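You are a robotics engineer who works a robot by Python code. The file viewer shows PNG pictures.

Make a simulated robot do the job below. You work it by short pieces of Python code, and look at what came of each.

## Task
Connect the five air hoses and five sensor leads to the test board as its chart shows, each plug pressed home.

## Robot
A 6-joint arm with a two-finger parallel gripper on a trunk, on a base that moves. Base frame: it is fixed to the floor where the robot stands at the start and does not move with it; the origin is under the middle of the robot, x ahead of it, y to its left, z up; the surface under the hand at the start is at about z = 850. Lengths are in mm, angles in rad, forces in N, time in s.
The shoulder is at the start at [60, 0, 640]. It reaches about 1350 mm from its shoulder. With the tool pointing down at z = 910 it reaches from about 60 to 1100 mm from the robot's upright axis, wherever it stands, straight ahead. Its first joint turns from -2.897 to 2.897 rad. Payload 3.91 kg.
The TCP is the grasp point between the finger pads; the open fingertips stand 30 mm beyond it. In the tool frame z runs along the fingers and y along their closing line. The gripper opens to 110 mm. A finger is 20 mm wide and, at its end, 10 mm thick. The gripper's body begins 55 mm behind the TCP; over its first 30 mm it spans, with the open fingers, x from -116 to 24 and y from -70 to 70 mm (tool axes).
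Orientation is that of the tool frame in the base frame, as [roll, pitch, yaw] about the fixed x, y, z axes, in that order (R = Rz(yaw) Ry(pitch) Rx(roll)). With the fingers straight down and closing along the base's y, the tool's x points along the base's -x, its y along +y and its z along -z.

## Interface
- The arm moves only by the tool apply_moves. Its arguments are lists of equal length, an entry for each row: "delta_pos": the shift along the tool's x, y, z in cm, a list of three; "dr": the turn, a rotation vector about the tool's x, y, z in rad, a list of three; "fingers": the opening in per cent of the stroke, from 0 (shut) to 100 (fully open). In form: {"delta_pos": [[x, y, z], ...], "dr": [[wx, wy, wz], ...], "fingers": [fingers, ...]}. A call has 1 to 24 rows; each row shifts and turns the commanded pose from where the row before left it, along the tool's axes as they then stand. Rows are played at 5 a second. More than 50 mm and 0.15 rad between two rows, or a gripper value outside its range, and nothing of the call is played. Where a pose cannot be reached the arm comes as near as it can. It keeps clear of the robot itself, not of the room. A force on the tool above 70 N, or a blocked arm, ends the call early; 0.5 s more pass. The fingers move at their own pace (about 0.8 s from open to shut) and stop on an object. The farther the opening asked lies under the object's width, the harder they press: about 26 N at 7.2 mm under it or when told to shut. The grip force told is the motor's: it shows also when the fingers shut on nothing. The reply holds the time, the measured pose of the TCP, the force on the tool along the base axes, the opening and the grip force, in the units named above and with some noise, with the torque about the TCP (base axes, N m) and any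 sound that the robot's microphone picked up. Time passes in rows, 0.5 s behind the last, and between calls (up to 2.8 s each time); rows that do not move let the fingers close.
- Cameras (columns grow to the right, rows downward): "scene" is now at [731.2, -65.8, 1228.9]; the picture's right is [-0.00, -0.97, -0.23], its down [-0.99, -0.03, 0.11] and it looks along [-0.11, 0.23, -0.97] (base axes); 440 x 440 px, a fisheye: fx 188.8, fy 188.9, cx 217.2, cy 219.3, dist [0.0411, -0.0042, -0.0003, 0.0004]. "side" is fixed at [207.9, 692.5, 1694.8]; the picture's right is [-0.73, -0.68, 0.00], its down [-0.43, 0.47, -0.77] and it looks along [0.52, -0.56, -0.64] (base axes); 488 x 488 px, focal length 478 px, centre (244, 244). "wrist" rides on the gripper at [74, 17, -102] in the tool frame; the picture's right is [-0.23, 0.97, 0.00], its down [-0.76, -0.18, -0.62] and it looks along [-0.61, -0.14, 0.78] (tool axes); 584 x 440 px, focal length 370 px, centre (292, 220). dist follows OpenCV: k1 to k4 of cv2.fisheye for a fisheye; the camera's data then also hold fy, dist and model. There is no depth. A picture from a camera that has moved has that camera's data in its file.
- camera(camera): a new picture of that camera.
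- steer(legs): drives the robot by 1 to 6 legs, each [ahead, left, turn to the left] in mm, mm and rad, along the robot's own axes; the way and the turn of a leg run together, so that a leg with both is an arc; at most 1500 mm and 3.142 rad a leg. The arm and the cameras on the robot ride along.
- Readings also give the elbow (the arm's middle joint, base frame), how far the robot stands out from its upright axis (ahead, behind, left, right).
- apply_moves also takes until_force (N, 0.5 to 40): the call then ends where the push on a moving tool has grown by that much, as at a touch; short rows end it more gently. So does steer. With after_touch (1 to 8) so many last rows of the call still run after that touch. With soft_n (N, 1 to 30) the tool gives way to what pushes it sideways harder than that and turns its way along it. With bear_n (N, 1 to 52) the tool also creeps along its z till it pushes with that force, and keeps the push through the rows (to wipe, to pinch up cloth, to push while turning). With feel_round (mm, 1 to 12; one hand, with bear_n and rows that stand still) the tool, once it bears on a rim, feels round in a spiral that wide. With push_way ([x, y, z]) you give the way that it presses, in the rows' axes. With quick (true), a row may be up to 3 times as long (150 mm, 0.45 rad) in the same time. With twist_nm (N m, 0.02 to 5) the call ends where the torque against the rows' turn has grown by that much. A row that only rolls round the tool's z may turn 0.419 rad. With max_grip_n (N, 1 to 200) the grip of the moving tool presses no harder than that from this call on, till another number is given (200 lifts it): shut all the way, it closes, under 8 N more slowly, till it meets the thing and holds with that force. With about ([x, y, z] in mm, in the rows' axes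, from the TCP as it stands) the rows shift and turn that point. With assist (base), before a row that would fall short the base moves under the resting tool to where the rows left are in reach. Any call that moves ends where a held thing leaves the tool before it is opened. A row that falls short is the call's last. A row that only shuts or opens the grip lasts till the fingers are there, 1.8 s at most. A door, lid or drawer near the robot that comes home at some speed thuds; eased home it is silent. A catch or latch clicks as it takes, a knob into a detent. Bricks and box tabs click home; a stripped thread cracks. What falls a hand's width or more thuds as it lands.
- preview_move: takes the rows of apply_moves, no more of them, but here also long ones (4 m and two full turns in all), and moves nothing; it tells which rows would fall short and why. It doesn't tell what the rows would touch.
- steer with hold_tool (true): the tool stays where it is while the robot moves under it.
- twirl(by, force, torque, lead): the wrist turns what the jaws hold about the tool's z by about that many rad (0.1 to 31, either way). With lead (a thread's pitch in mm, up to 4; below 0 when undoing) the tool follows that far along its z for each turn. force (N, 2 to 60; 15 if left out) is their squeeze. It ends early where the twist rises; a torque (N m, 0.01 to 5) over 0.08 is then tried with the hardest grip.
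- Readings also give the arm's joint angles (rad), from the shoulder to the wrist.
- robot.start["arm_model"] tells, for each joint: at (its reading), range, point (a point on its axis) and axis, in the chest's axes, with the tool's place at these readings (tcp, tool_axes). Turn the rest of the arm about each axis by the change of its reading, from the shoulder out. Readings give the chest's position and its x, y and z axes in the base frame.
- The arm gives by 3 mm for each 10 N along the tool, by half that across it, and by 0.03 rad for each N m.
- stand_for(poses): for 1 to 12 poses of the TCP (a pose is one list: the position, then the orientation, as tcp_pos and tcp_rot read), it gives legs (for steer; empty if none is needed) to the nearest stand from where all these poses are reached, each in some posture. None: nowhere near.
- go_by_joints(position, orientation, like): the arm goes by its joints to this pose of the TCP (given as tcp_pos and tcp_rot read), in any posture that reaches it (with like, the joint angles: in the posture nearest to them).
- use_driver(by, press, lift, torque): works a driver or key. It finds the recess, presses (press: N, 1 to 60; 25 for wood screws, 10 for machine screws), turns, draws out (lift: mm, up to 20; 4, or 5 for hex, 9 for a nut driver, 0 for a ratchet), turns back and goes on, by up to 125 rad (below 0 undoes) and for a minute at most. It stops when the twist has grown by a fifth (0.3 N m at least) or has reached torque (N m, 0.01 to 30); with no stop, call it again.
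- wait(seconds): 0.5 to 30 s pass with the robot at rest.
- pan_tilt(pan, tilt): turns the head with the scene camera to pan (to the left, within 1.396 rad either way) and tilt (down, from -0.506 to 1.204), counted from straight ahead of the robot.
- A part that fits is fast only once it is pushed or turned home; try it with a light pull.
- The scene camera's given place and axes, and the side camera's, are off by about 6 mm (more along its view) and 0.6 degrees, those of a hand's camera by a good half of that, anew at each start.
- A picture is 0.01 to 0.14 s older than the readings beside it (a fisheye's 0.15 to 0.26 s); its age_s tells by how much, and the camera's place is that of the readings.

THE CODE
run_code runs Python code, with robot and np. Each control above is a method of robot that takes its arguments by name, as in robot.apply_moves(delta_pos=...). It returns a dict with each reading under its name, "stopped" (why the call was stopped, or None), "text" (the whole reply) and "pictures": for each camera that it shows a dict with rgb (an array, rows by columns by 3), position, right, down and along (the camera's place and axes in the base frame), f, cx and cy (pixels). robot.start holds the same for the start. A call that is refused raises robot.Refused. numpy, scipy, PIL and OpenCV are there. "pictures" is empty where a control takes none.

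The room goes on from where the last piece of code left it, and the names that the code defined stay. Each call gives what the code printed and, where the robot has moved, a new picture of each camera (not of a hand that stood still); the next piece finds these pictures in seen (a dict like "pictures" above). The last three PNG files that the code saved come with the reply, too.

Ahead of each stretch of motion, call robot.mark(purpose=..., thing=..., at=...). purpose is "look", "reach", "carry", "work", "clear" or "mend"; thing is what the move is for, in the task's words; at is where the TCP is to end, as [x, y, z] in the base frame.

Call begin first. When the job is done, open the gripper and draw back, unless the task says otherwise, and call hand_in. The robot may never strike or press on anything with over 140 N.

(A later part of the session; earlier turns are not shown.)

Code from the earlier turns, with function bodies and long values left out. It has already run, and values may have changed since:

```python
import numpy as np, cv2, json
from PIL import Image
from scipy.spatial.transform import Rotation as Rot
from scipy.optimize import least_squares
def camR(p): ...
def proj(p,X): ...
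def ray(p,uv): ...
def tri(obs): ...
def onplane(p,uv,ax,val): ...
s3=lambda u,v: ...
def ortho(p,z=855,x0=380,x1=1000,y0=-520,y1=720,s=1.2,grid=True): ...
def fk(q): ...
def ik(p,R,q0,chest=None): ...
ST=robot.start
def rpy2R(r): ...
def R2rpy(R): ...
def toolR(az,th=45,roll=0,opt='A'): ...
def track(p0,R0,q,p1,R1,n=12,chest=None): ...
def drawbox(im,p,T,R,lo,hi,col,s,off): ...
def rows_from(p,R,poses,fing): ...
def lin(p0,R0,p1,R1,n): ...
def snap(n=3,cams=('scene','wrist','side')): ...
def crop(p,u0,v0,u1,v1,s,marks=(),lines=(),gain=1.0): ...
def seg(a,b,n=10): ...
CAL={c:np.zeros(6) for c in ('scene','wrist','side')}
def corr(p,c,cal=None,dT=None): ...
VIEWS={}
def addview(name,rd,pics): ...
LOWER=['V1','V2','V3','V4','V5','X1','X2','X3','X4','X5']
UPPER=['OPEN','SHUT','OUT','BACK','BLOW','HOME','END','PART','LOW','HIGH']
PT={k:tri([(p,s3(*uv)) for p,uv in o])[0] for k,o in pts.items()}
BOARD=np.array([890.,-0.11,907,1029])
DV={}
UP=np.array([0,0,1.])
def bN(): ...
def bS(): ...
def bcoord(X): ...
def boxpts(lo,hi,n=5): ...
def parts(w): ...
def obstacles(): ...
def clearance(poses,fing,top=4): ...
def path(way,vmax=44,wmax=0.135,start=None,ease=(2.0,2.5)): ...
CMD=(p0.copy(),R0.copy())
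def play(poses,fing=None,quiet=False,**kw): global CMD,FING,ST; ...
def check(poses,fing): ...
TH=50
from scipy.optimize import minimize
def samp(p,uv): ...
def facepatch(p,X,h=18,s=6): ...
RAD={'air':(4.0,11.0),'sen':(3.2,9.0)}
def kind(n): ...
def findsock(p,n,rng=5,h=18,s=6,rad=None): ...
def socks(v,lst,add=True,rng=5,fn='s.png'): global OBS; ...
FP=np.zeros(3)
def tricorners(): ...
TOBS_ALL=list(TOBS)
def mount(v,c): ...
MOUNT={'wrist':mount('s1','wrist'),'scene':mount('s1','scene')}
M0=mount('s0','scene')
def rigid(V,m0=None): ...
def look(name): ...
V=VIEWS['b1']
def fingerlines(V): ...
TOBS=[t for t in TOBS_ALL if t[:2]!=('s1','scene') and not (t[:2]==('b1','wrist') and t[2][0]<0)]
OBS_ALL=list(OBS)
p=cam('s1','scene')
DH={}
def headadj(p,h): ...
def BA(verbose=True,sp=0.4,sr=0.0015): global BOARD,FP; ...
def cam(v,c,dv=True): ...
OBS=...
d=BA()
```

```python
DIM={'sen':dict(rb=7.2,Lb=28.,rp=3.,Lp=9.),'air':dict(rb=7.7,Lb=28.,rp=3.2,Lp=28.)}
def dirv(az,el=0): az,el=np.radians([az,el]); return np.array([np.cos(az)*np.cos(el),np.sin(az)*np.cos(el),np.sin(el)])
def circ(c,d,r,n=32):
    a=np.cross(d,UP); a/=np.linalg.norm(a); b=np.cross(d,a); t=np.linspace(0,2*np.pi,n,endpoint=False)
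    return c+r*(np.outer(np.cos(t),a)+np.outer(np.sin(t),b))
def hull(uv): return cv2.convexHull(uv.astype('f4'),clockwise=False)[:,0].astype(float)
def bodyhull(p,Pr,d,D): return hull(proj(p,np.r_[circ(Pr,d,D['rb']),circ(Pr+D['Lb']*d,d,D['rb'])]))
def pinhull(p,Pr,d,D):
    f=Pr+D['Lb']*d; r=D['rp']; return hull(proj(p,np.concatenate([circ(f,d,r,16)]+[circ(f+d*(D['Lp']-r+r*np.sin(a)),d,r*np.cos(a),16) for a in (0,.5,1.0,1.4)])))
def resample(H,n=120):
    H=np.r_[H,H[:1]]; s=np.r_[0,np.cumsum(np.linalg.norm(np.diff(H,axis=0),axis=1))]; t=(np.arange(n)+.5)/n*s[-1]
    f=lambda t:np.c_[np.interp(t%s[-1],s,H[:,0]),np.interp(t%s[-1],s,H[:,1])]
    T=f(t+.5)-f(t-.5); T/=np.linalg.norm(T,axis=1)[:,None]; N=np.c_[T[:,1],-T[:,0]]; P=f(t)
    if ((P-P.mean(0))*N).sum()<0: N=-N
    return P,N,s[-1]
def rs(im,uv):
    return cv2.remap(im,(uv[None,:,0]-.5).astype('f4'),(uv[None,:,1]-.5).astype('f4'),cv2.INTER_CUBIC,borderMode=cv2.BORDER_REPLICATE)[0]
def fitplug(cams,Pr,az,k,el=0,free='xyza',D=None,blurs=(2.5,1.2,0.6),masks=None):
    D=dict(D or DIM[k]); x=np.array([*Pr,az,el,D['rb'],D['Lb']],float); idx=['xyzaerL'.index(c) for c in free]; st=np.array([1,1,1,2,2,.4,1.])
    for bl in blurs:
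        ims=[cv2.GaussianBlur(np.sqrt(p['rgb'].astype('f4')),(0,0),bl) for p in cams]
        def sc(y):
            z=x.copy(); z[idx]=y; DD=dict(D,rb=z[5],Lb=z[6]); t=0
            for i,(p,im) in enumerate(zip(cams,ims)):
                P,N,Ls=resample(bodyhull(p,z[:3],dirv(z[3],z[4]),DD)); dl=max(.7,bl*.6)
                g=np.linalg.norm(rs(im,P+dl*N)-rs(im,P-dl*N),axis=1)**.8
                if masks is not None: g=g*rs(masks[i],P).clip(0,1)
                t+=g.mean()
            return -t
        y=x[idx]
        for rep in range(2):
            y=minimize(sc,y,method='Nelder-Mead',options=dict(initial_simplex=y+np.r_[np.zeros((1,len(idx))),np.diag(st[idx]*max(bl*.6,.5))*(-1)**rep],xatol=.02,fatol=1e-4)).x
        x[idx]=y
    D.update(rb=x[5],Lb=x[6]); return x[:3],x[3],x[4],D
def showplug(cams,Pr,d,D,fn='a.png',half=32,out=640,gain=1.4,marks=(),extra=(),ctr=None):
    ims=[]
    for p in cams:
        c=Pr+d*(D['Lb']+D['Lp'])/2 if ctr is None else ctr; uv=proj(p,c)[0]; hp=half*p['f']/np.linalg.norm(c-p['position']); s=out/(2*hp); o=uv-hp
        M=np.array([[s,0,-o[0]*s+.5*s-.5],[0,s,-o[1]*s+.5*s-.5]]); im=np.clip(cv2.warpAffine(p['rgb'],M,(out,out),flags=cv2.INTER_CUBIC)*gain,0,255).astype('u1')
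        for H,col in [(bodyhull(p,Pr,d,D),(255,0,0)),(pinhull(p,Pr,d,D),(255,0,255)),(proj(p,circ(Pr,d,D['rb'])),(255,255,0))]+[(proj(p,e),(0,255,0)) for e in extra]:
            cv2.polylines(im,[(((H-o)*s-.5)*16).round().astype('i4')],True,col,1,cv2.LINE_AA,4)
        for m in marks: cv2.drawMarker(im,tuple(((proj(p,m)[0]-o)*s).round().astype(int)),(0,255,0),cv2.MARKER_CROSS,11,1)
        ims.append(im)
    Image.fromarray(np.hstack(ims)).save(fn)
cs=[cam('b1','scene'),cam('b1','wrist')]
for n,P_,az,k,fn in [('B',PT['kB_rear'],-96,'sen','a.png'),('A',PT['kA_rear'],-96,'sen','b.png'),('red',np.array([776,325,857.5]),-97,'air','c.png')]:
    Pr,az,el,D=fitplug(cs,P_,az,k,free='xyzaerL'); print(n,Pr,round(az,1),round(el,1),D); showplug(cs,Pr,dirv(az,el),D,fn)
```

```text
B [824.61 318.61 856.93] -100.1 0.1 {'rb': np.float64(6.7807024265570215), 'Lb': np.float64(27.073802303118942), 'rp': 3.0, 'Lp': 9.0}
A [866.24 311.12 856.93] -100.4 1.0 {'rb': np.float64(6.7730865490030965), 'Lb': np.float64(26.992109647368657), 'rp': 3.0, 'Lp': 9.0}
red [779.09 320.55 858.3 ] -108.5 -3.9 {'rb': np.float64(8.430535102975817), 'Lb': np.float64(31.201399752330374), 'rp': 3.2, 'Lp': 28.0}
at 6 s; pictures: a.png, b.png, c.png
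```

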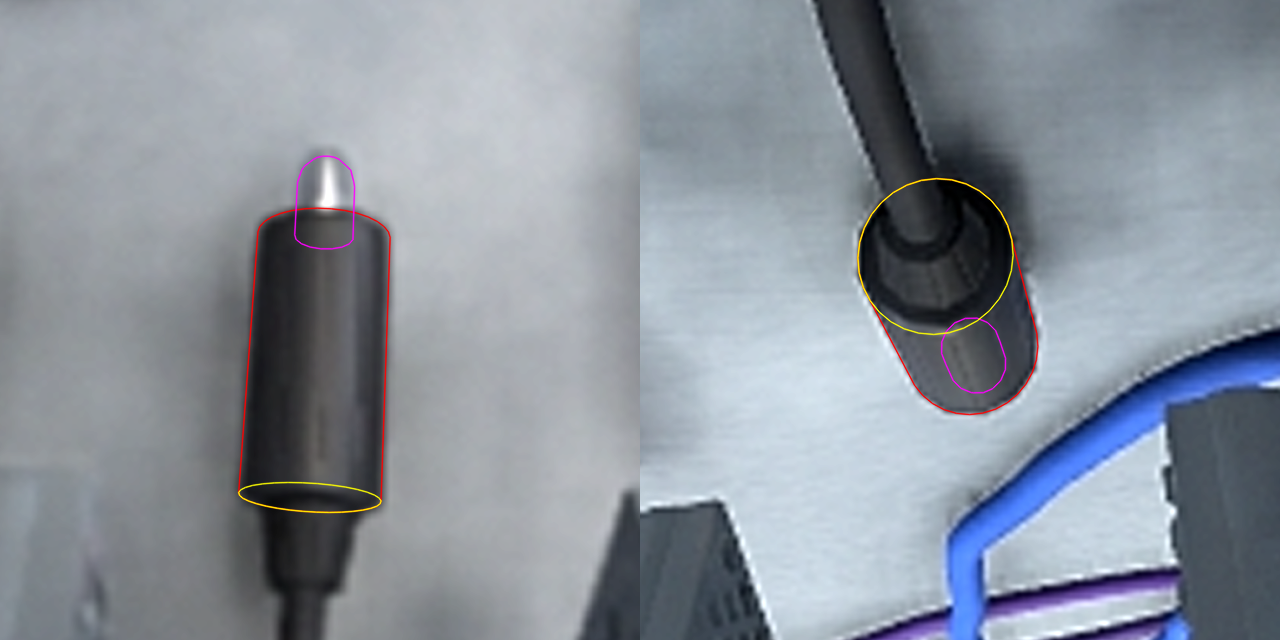

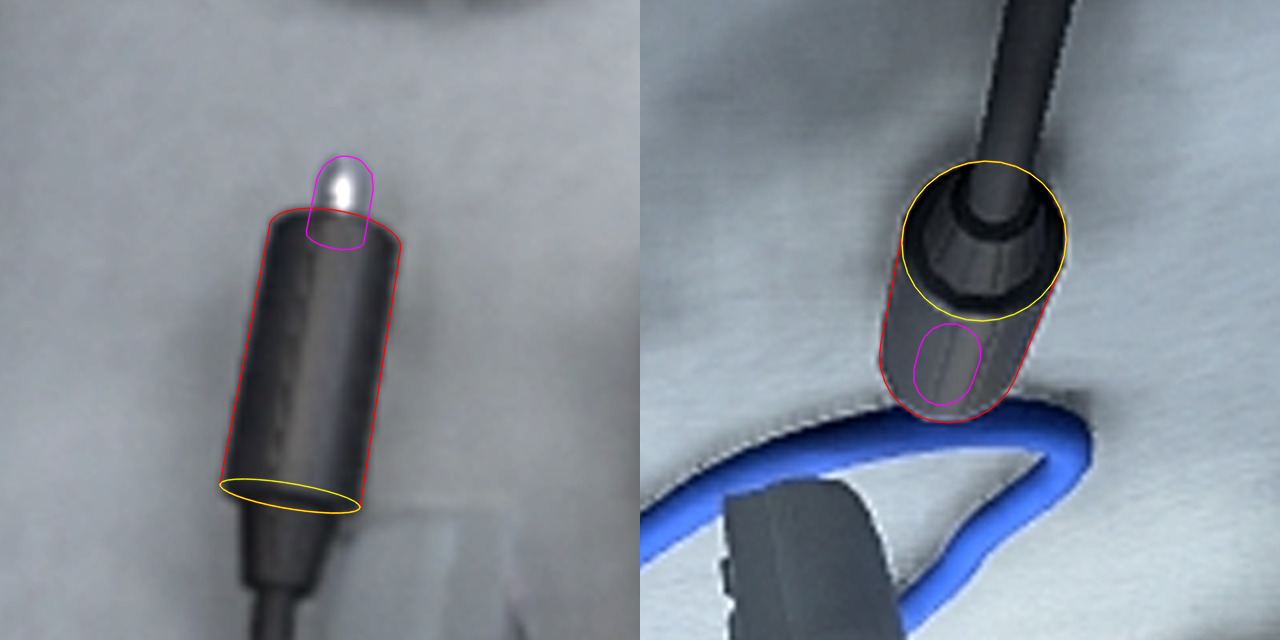

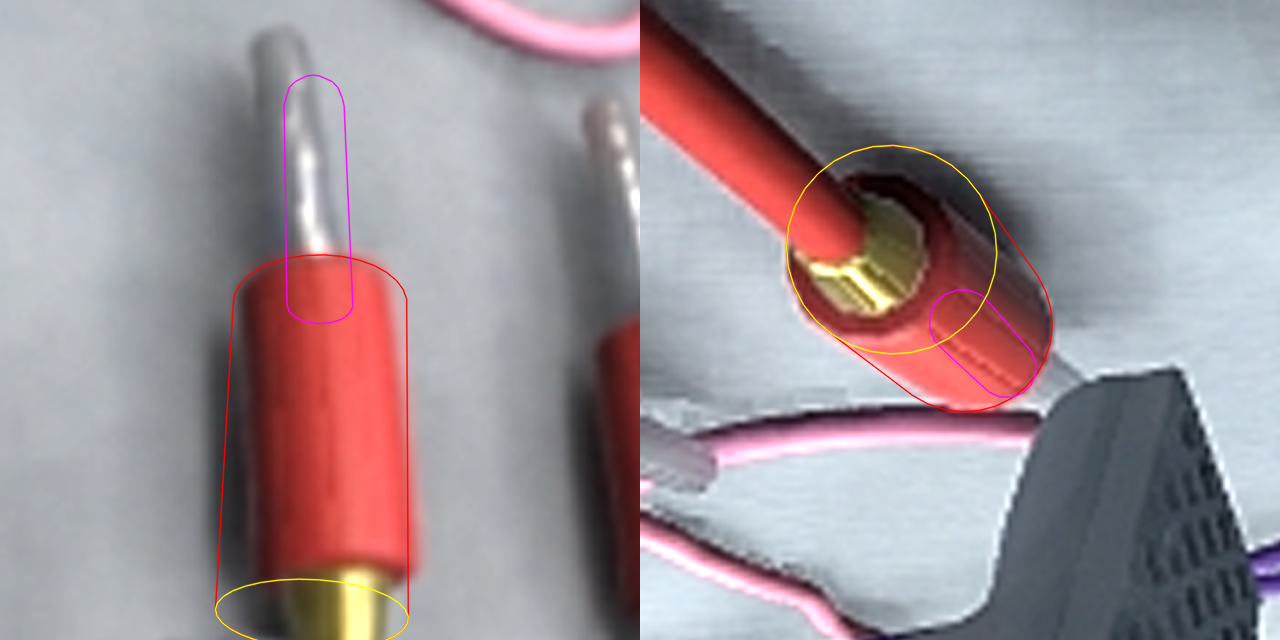

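```python
DIM['sen']=dict(rb=6.8,Lb=27.,rp=2.75,Lp=9.); DIM['air']=dict(rb=6.8,Lb=27.,rp=3.,Lp=31.); TABLE=850.
def sync():
    global CMD
    CMD=(np.array(ST['tcp_pos']),rpy2R(ST['tcp_rot']))
def grasp_pose(Pr,az,th=TH,along=16.,clear=1.3):
    R=toolR(az,th); tip=np.array(Pr)+along*dirv(az); tip[2]=TABLE+clear+10*np.sin(np.radians(th))
    return tip-30*R[:,2],R
Pr,az,el,D=fitplug(cs,PT['kB_rear'],-99,'sen',free='xyza'); print(Pr,az)
pg,Rg=grasp_pose(Pr,az); sync()
ps=path([(pg+10*UP-2*dirv(az),Rg),(pg,Rg)],vmax=14)
print(len(ps),clearance(ps,30))
robot.mark(purpose='reach',thing='black sensor lead, first plug',at=pg.tolist())
r=play(ps+[ps[-1]]*3,[30]*len(ps)+[0]*3); V=look('b2')
print(pg)
Image.fromarray(crop(V['pics']['scene'],150,170,330,310,6,gain=1.6)).save('a.png')
Image.fromarray(crop(V['pics']['wrist'],200,50,400,220,6,gain=1.8)).save('b.png')
```

```text
[824.59 318.57 856.94] -100.05276131832699
5 [(('fing', 'table'), (1.3, 4)), (('body', 'valve'), (9.5, 3)), (('wrist', 'upV'), (14.0, 3)), (('wcam', 'table'), (18.6, 4))]
t 8.3 tcp [825.5 324.2 879. ] err [-0.31 -1.24  0.76] [0.14 0.22 0.26] F [0.6, -0.4, -1.3] w 12.3 25.8 | None | ['mean force: [0.12, -0.2, 0.18]', "joints allow a turn about the tool's z of: [0.175, -4.712]"]
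[825.81 325.44 878.24]
at 8 s; pictures: scene, wrist, side, a.png, b.png
```

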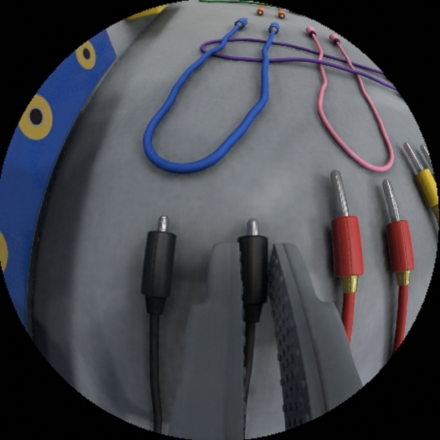

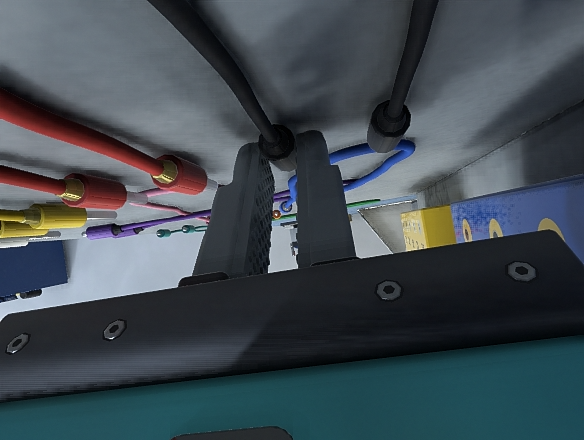

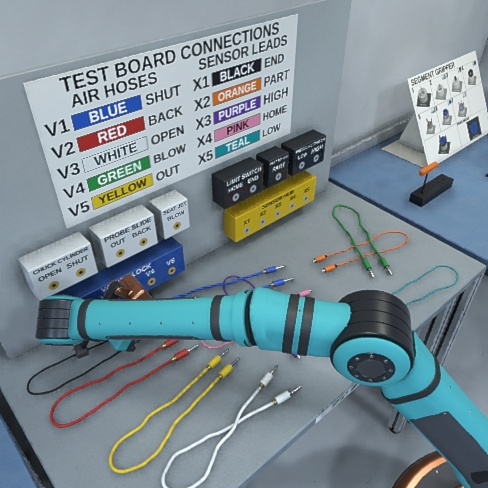

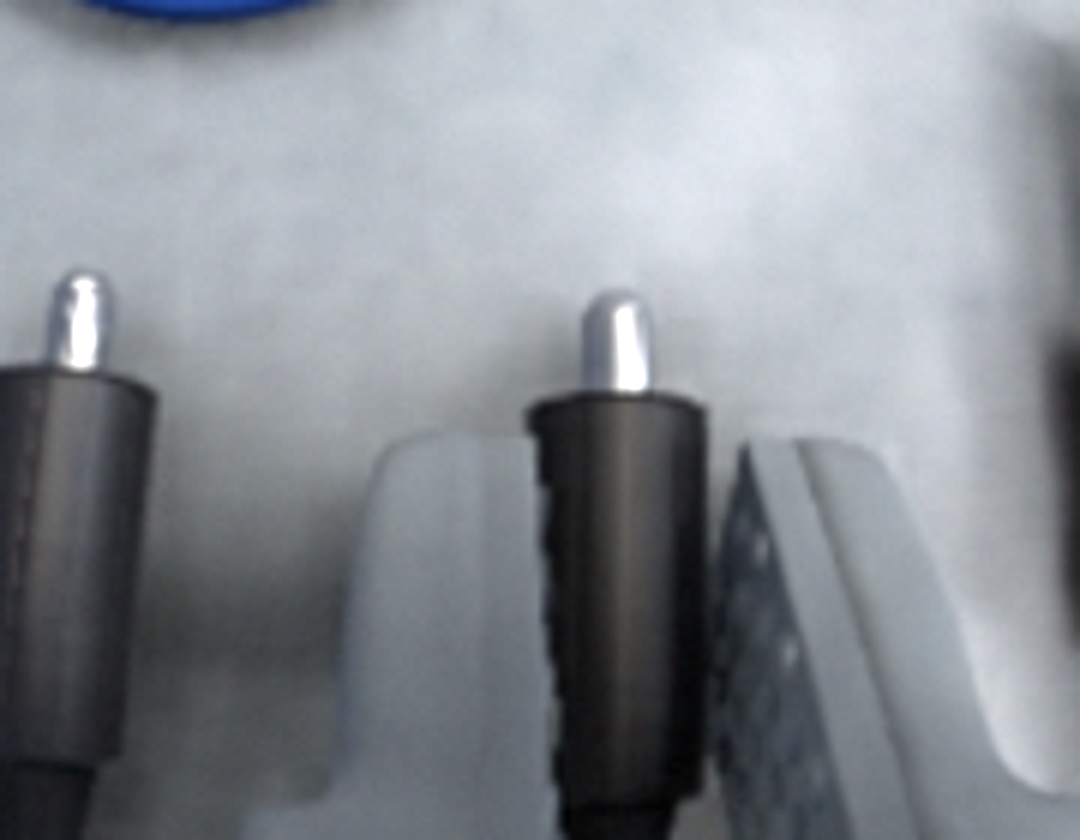

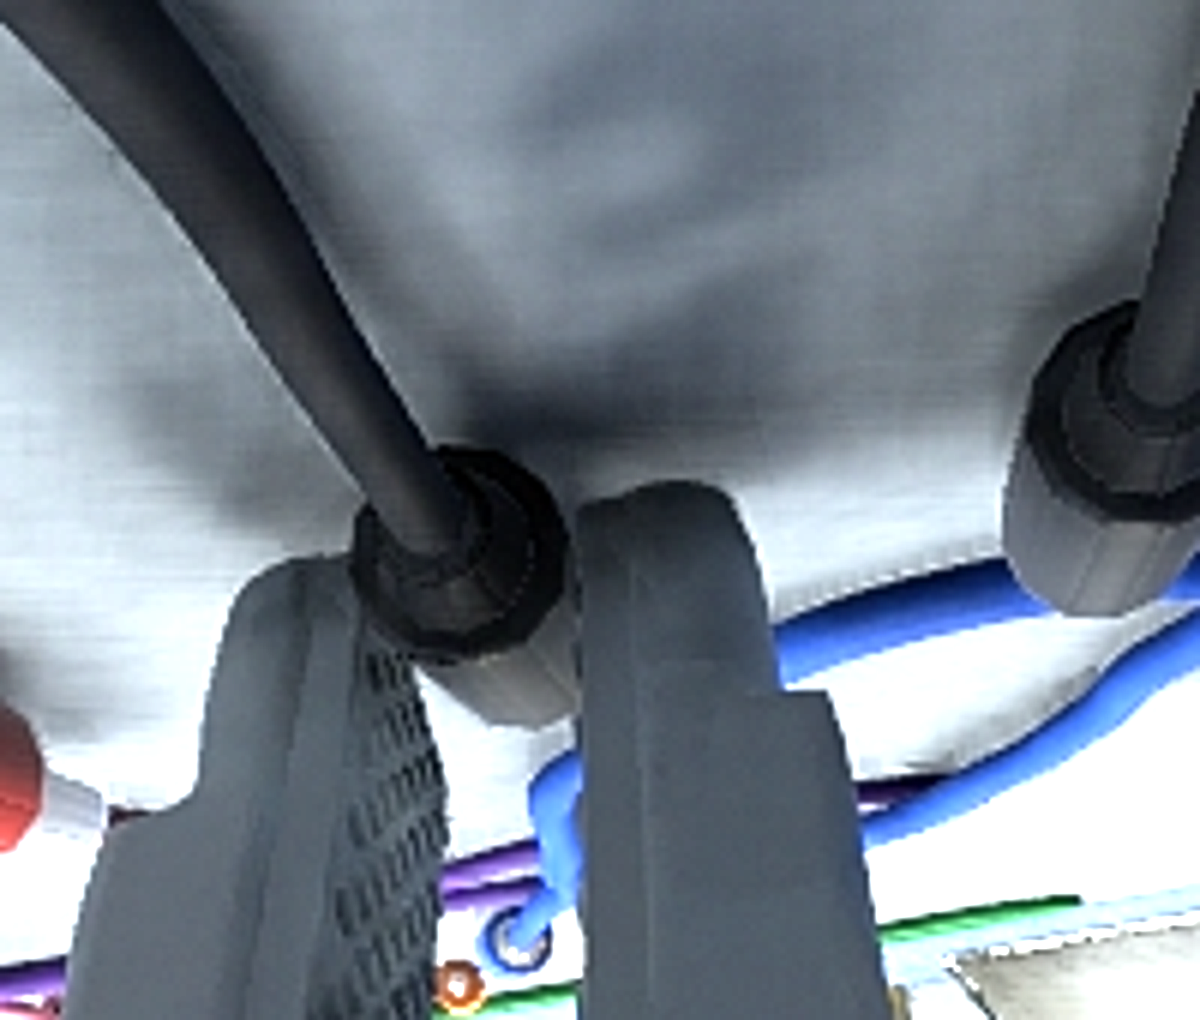

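```python
pm,Rm=np.array(r['tcp_pos']),rpy2R(r['tcp_rot'])
for nm,pp in (('reply',r['pictures']),('seen',seen),('now',{c:robot.camera(camera=c)['pictures'][c] for c in ('scene','wrist')})):
    for c in ('scene','wrist'):
        if c in pp:
            p=pp[c]; print(nm,c,p['position'],Rm.T@(p['position']-pm),np.degrees(Rot.from_matrix(Rm.T@camR(p)).as_rotvec()),p['age_s'],np.abs(p['rgb'].astype(float)-V['pics'][c]['rgb']).mean().round(2))
print(r['joint angles'],r['chest position'],r['chest axes'],r['robot x, y, heading'])
cs=[cam('b2','scene'),cam('b2','wrist')]
def fingermask(p,V,grow=1.0):
    m=np.ones(p['rgb'].shape[:2],'f4'); w=V['w']/2+1
    return m
for n,P_ in (('A',PT['kA_rear']),('B',PT['kB_rear'])):
    Pr,az,el,D=fitplug(cs,P_,-100,'sen',free='xyzae',blurs=(1.2,.6)); print(n,Pr,az,el,'tool',V['R'].T@(Pr-V['p'])); showplug(cs,Pr,dirv(az,el),D,f'{n}.png',gain=1.8,extra=fingerlines(V))
```

```text
seen scene [829.6 313.4 945.4] [-57.22   5.59 -35.17] [-26.76  21.75 -88.49] 0.171 0.72
seen wrist [864.2 446.1 888.7] [  74.13   17.37 -103.22] [-27.35 -34.58  98.71] 0.032 2.24
now scene [829.6 313.4 945.4] [-57.22   5.59 -35.17] [-26.76  21.75 -88.49] 0.171 0.72
now wrist [864.2 446.1 888.7] [  74.13   17.37 -103.22] [-27.35 -34.58  98.71] 0.032 3.35
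[-0.545, 0.611, 0.0, 1.196, -0.658, 1.913, 2.246] [63.5, 2.8, 639.2] [[1.0, 0.0, -0.0051], [0.0, 1.0, -0.0024], [0.0051, 0.0024, 1.0]] [0.9, 1.6, 0.001]
A [865.54 310.99 856.52] -100.35093935119544 0.607902912991628 tool [13.06 41.8  19.12]
B [824.26 318.26 856.43] -100.11662189300507 0.3138087249659793 tool [13.36 -0.12 19.18]
at 8 s; pictures: A.png, B.png
```

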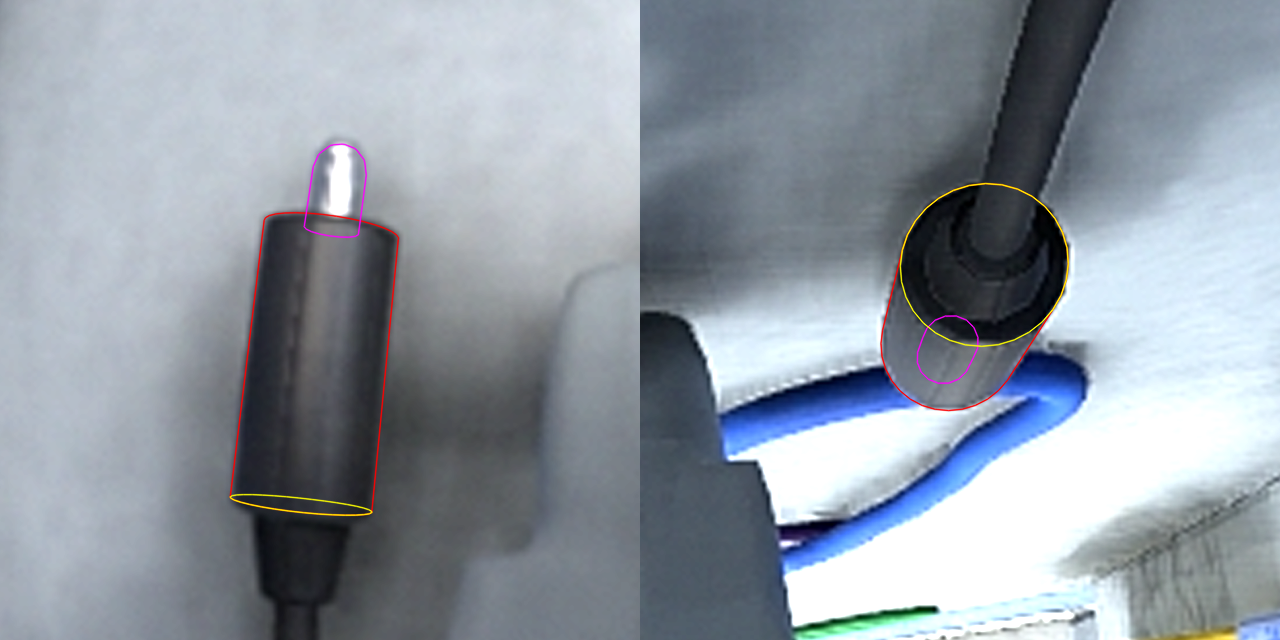

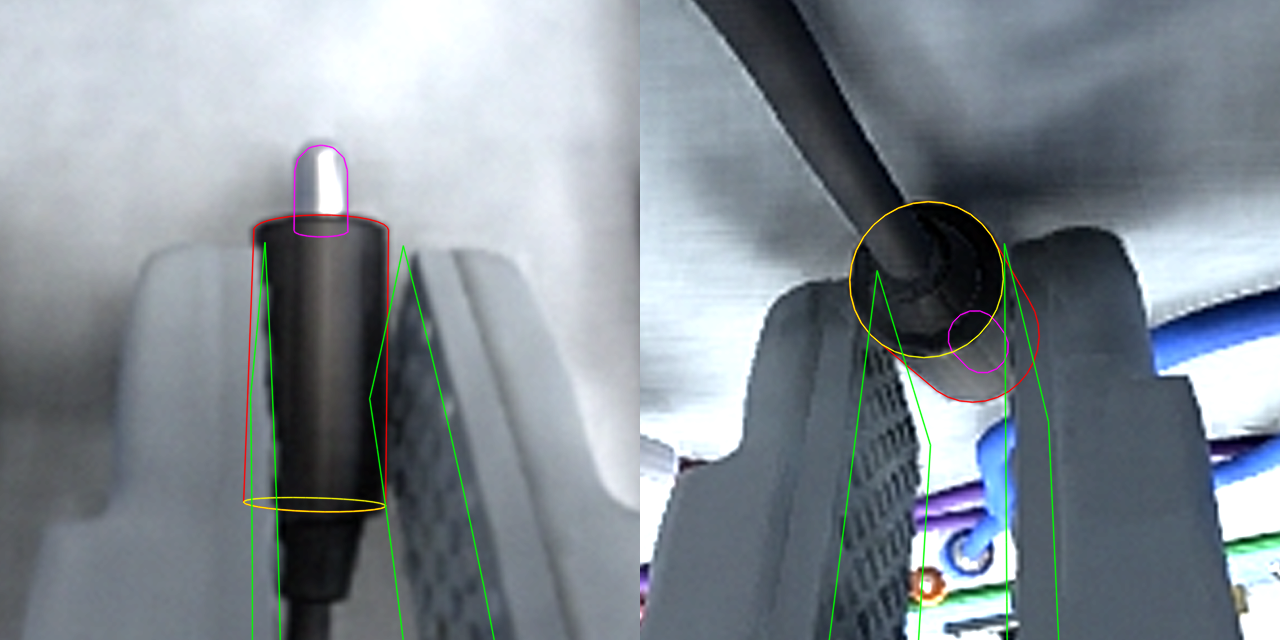

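```python
def sethold(V,Pr,d,k,col):
    global HOLD
    HOLD=dict(r=V['R'].T@(Pr-V['p']),d=V['R'].T@d,k=k,col=col); D=DIM[k]; HOLD['tip']=HOLD['r']+HOLD['d']*(D['Lb']+D['Lp'])
    print('hold rear',HOLD['r'],'tilt',np.degrees(np.arctan2(HOLD['d'][2],-HOLD['d'][0])).round(1),'yaw',np.degrees(np.arcsin(HOLD['d'][1])).round(1))
def plugpose(tip,az,roll=0,el=0):
    d=dirv(az,el); th=np.degrees(np.arctan2(HOLD['d'][2],-HOLD['d'][0])); R=toolR(az,th,roll)
    a=R@HOLD['d']; v=np.cross(a,d); R=Rot.from_rotvec(v/max(np.linalg.norm(v),1e-9)*np.arctan2(np.linalg.norm(v),a@d)).as_matrix()@R
    return np.array(tip,float)-R@HOLD['tip'],R
def AZ(): return np.degrees(BOARD[1])
sethold(V,Pr,dirv(az,el),'sen','black')
for n,P_ in (('kA_rear',np.array([865.54,310.99,856.52])),('kB_rear',Pr)):
    for c,p in zip(('scene','wrist'),cs):
        OBS=[o for o in OBS if o[:3]!=('b2',c,n)]
        if n=='kA_rear': OBS.append(('b2',c,n,proj(p,P_)[0],0.4))
cs1=[cam('b1','scene'),cam('b1','wrist')]; A1=fitplug(cs1,PT['kA_rear'],-100,'sen',free='xyza',blurs=(1.2,.6))[0]
for c,p in zip(('scene','wrist'),cs1):
    OBS=[o for o in OBS if o[:3]!=('b1',c,'kA_rear')]+[('b1',c,'kA_rear',proj(p,A1)[0],0.4)]
socks('b2',[('scene','V3'),('scene','V4'),('scene','V5')],rng=3)
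d=BA()
tip0=V['p']+V['R']@HOLD['tip']
S=PT['X1']; n_=bN()
way=[plugpose(tip0+[-12,-8,45],-98),plugpose([800,110,935],-55),plugpose(S-60*n_+[0,8,6],-12),plugpose(S-15*n_,AZ())]
ps=path(way,vmax=36); check(ps,11); print(ps[-1][0])
```

```text
hold rear [13.36 -0.12 19.18] tilt 49.6 yaw -0.3
b2 scene V3 off(right,down) [1.69 6.84] r [0.63 4.42] score 4.6
b2 scene V4 off(right,down) [0.96 0.87] r [ 3.61 10.12] score 11.1
b2 scene V5 off(right,down) [1.66 0.84] r [ 3.53 10.02] score 7.9
scene [-5.01 -1.7   7.36] [-0.7  -0.86 -0.31] +- [0.73 0.42 0.66] [0.23 0.46 0.25]
wrist [ 2.06  1.21 -2.63] [-0.32 -0.1  -0.2 ] +- [0.6  0.42 0.8 ] [0.13 0.2  0.13]
side [4.51 3.65 9.96] [ 0.02  0.2  -0.07] +- [4.87 4.38 4.42] [0.21 0.24 0.19]
scene0 [-1.62  2.63  4.19] [-0.36 -0.41 -0.01] +- [1.87 2.   1.55] [0.33 0.3  0.24]
board 876.84 -6.24 [ 910.05 1030.37] +- [1.21 0.   0.51 0.89] FP [-0.18  1.16 -0.02]
{'s0/scene0': 0.17, 's0/wrist': 0.13, 's0/side': 0.16, 'b1/scene': 0.34, 'b1/wrist': 0.2, 'b2/scene': 4.43, 'b2/wrist': 0.12, 's1/wrist/tool': 0.26, 'b1/wrist/tool': 0.18, 'b1/scene/tool': 0.5}
  b1 [-0.24 -0.08 -0.43] [-0.05  0.04 -0.03] [0.04 0.05]
  b2 [0.26 0.13 0.44] [ 0.06 -0.03  0.01] [-0.06 -0.07]
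  s0 [-0.78 -1.01  0.94] [-0.3  -0.14  0.11] [0. 0.]
  s1 [0. 0. 0.] [0. 0. 0.] [0. 0.]
16 rows [(('body', 'valve'), (14.5, 0)), (('fing', 'table'), (17.7, 0)), (('wrist', 'upV'), (19.4, 0)), (('fing', 'hub'), (27.5, 15))]
every row is in reach
[815.04 -41.34 932.65]
at 8 s; pictures: scene, wrist, side, s.png
```

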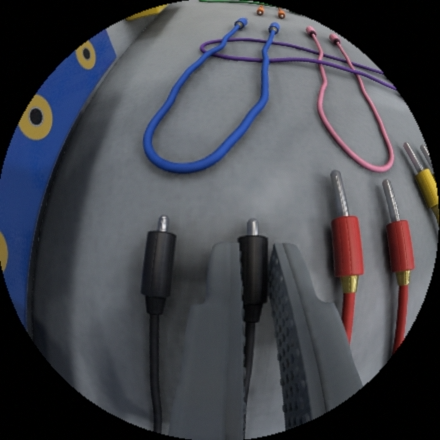

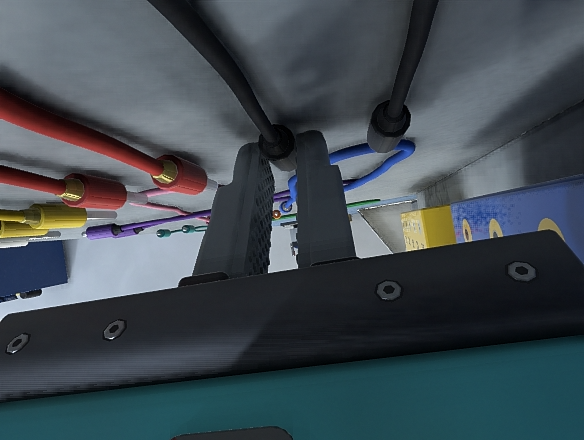

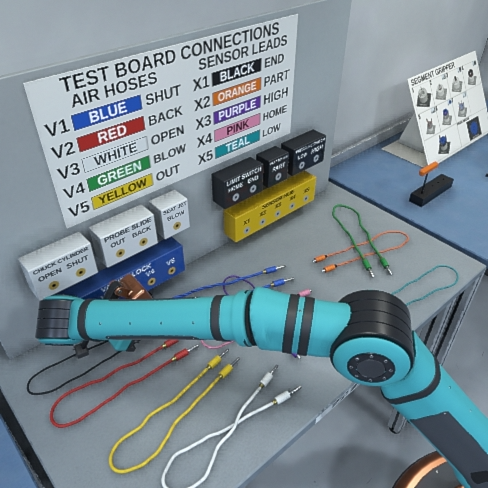

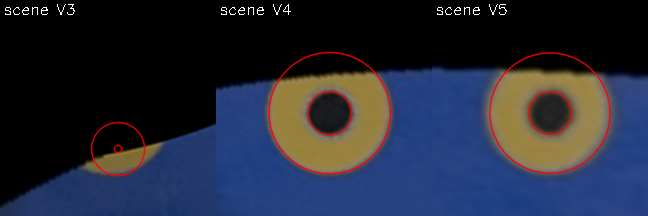

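```python
OBS=[o for o in OBS if o[:3]!=('b2','scene','V3')]
sync(); ps=path(way,vmax=36)
robot.mark(purpose='carry',thing='black sensor lead to X1',at=ps[-1][0].tolist())
r=play(ps+[ps[-1]],0); V=look('b3')
Image.fromarray(crop(V['pics']['scene'],0,0,440,440,3)).save('a.png'); Image.fromarray(crop(V['pics']['wrist'],0,0,584,440,2.5)).save('b.png')
```

```text
t 12.7 tcp [813.  -39.  934.9] err [-2.04  2.34  2.25] [-0.09  0.1  -0.43] F [-1.2, 0.1, -0.6] w 12.3 26.1 | None | ["joints allow a turn about the tool's z of: [2.793, -3.142]"]
at 13 s; pictures: scene, wrist, side, a.png, b.png
```

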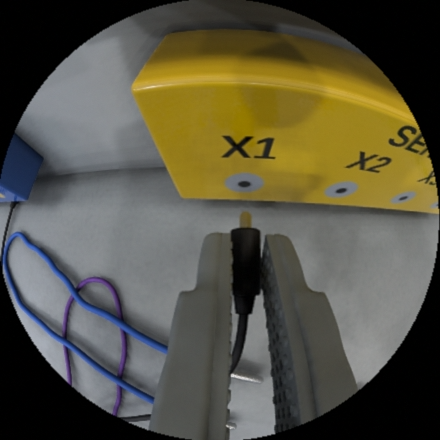

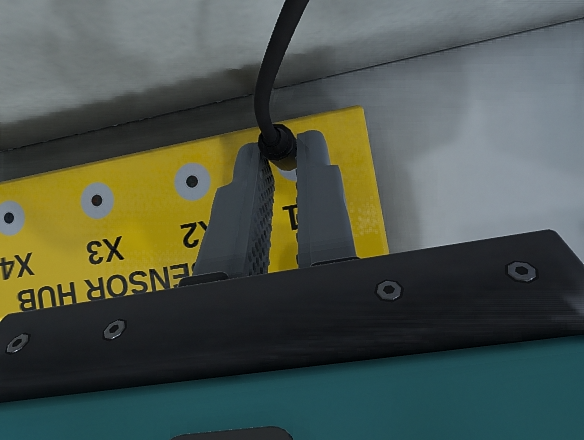

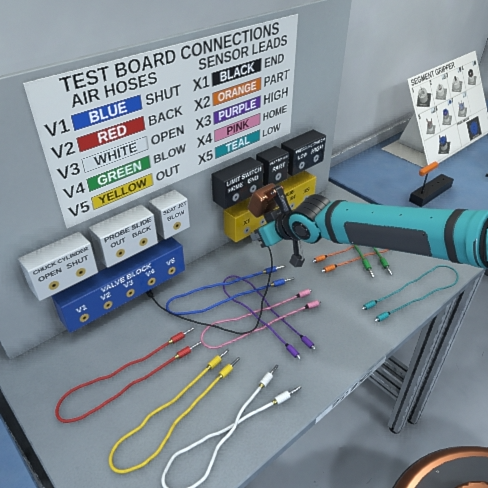

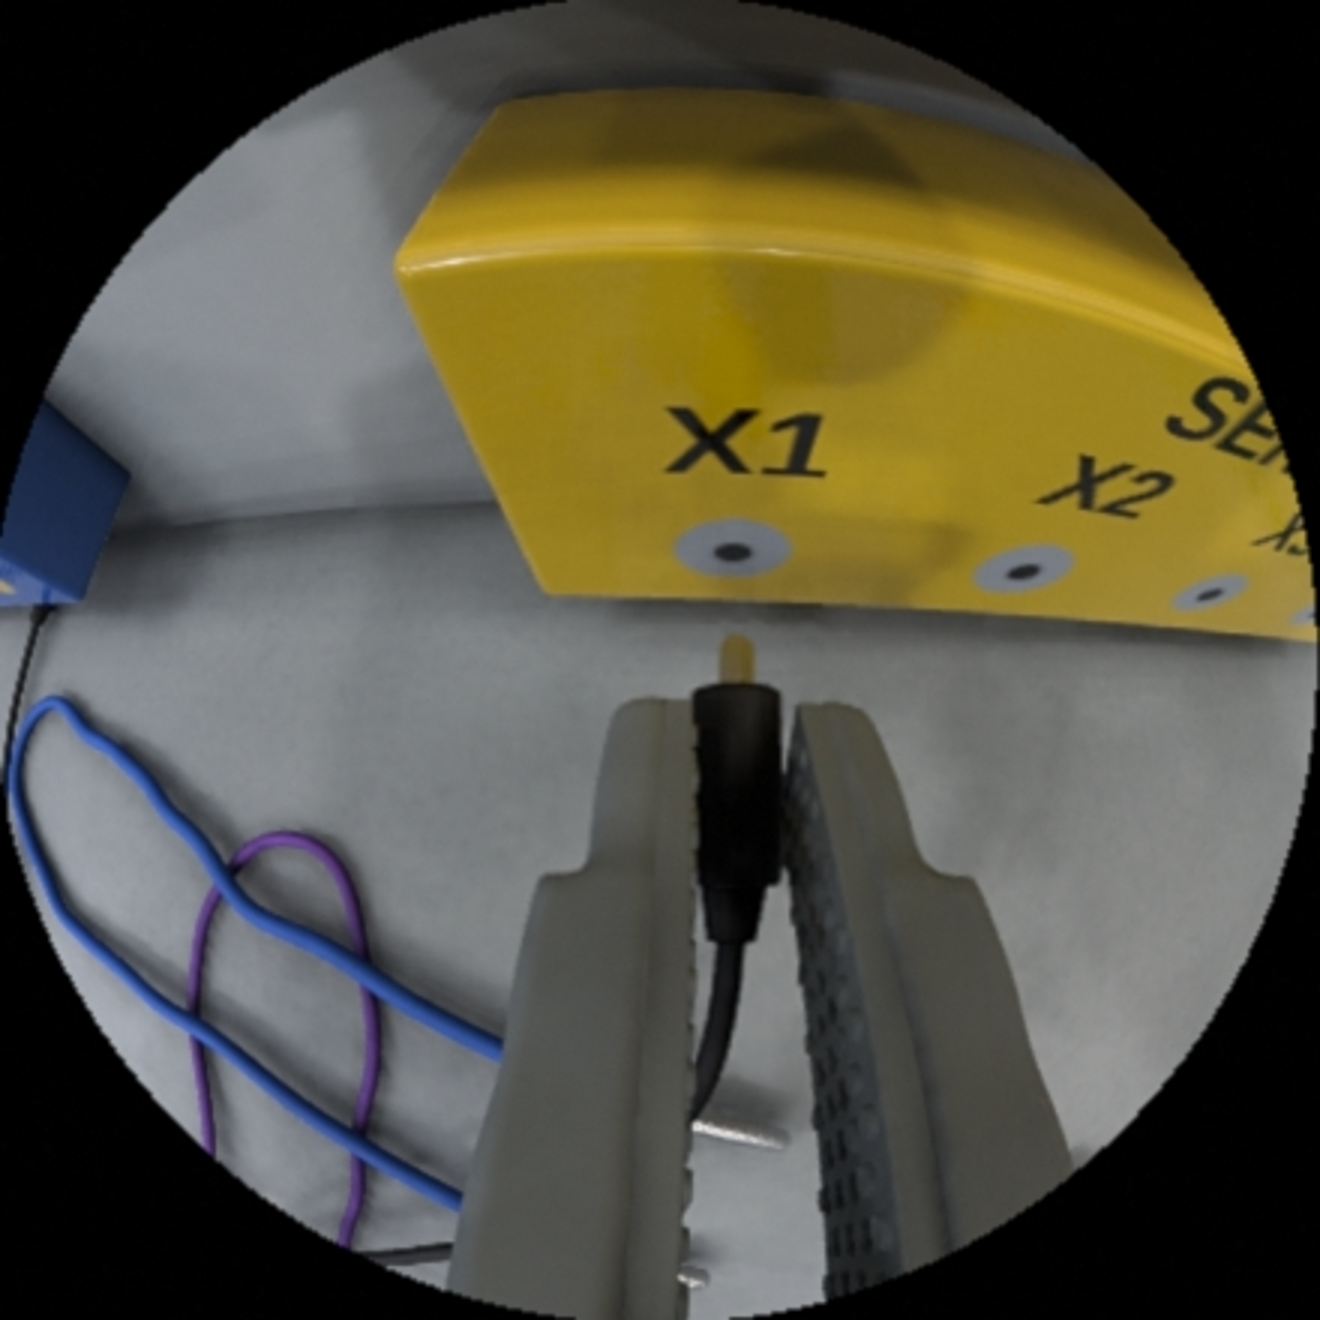

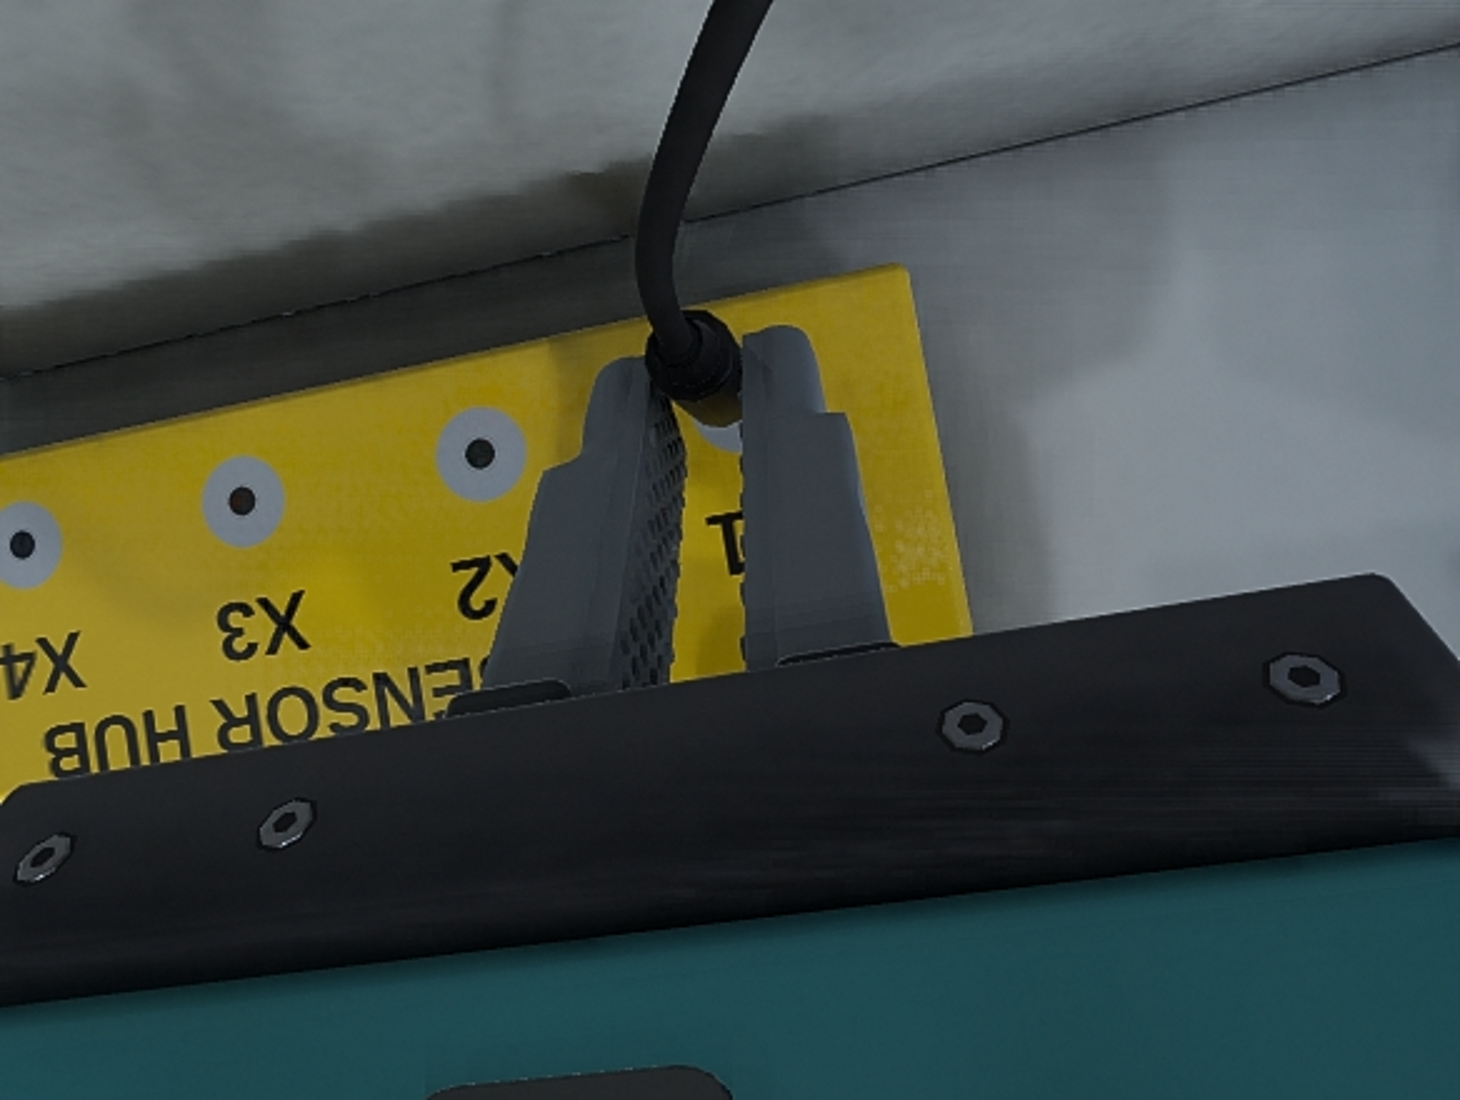

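```python
pm,Rm=np.array(r['tcp_pos']),rpy2R(r['tcp_rot'])
for nm,pp in (('seen',seen),('now',{c:robot.camera(camera=c)['pictures'][c] for c in ('scene','wrist')})):
    for c in ('scene','wrist'):
        p=pp[c]; print(nm,c,p['position'],Rm.T@(p['position']-pm),np.degrees(Rot.from_matrix(Rm.T@camR(p)).as_rotvec()),p['age_s'],np.abs(p['rgb'].astype(float)-V['pics'][c]['rgb']).mean().round(2))
print(r['head pan, tilt'],r['chest position'],r['chest axes'])
Image.fromarray(np.hstack([crop(VIEWS[v]['pics']['scene'],190,200,310,320,6,gain=1.6) for v in ('b2','b3')])).save('a.png')
Image.fromarray(crop(seen['side'],110,230,330,380,6,gain=1.3)).save('b.png')
RAD['sen']=(3.1,10.1)
socks('b3',[('scene','X1'),('scene','X2'),('scene','X3'),('wrist','X2'),('wrist','X3'),('wrist','X4')],add=False,rng=7)
```

```text
seen scene [ 825.1  -35.1 1000.7] [-57.57   5.1  -33.92] [-26.82  21.58 -88.53] 0.169 0.76
seen wrist [691.5  -7.8 945.2] [  72.8    17.59 -101.16] [-27.47 -34.44  98.82] 0.03 6.28
now scene [ 825.1  -35.1 1000.7] [-57.57   5.1  -33.92] [-26.82  21.58 -88.53] 0.169 0.76
now wrist [691.5  -7.8 945.2] [  72.8    17.59 -101.16] [-27.47 -34.44  98.82] 0.03 1.65
[0.058, 0.539] [61.7, -0.2, 639.3] [[1.0, 0.0, -0.0033], [0.0, 1.0, 0.0], [0.0033, 0.0, 1.0]]
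b3 scene X1 off(right,down) [-6.1  -3.95] r [2.95 9.62] score 7.3
b3 scene X2 off(right,down) [-9.29 -3.79] r [2.89 9.36] score 6.6
b3 scene X3 off(right,down) [-6.77  6.59] r [3.05 9.41] score 0.4
b3 wrist X2 off(right,down) [-1.64  0.28] r [ 3.23 10.29] score 13.5
b3 wrist X3 off(right,down) [-0.93  0.41] r [ 3.2 10.3] score 13.3
b3 wrist X4 off(right,down) [-0.54  0.47] r [ 3.25 10.29] score 11.4
at 13 s; pictures: a.png, b.png, s.png
```

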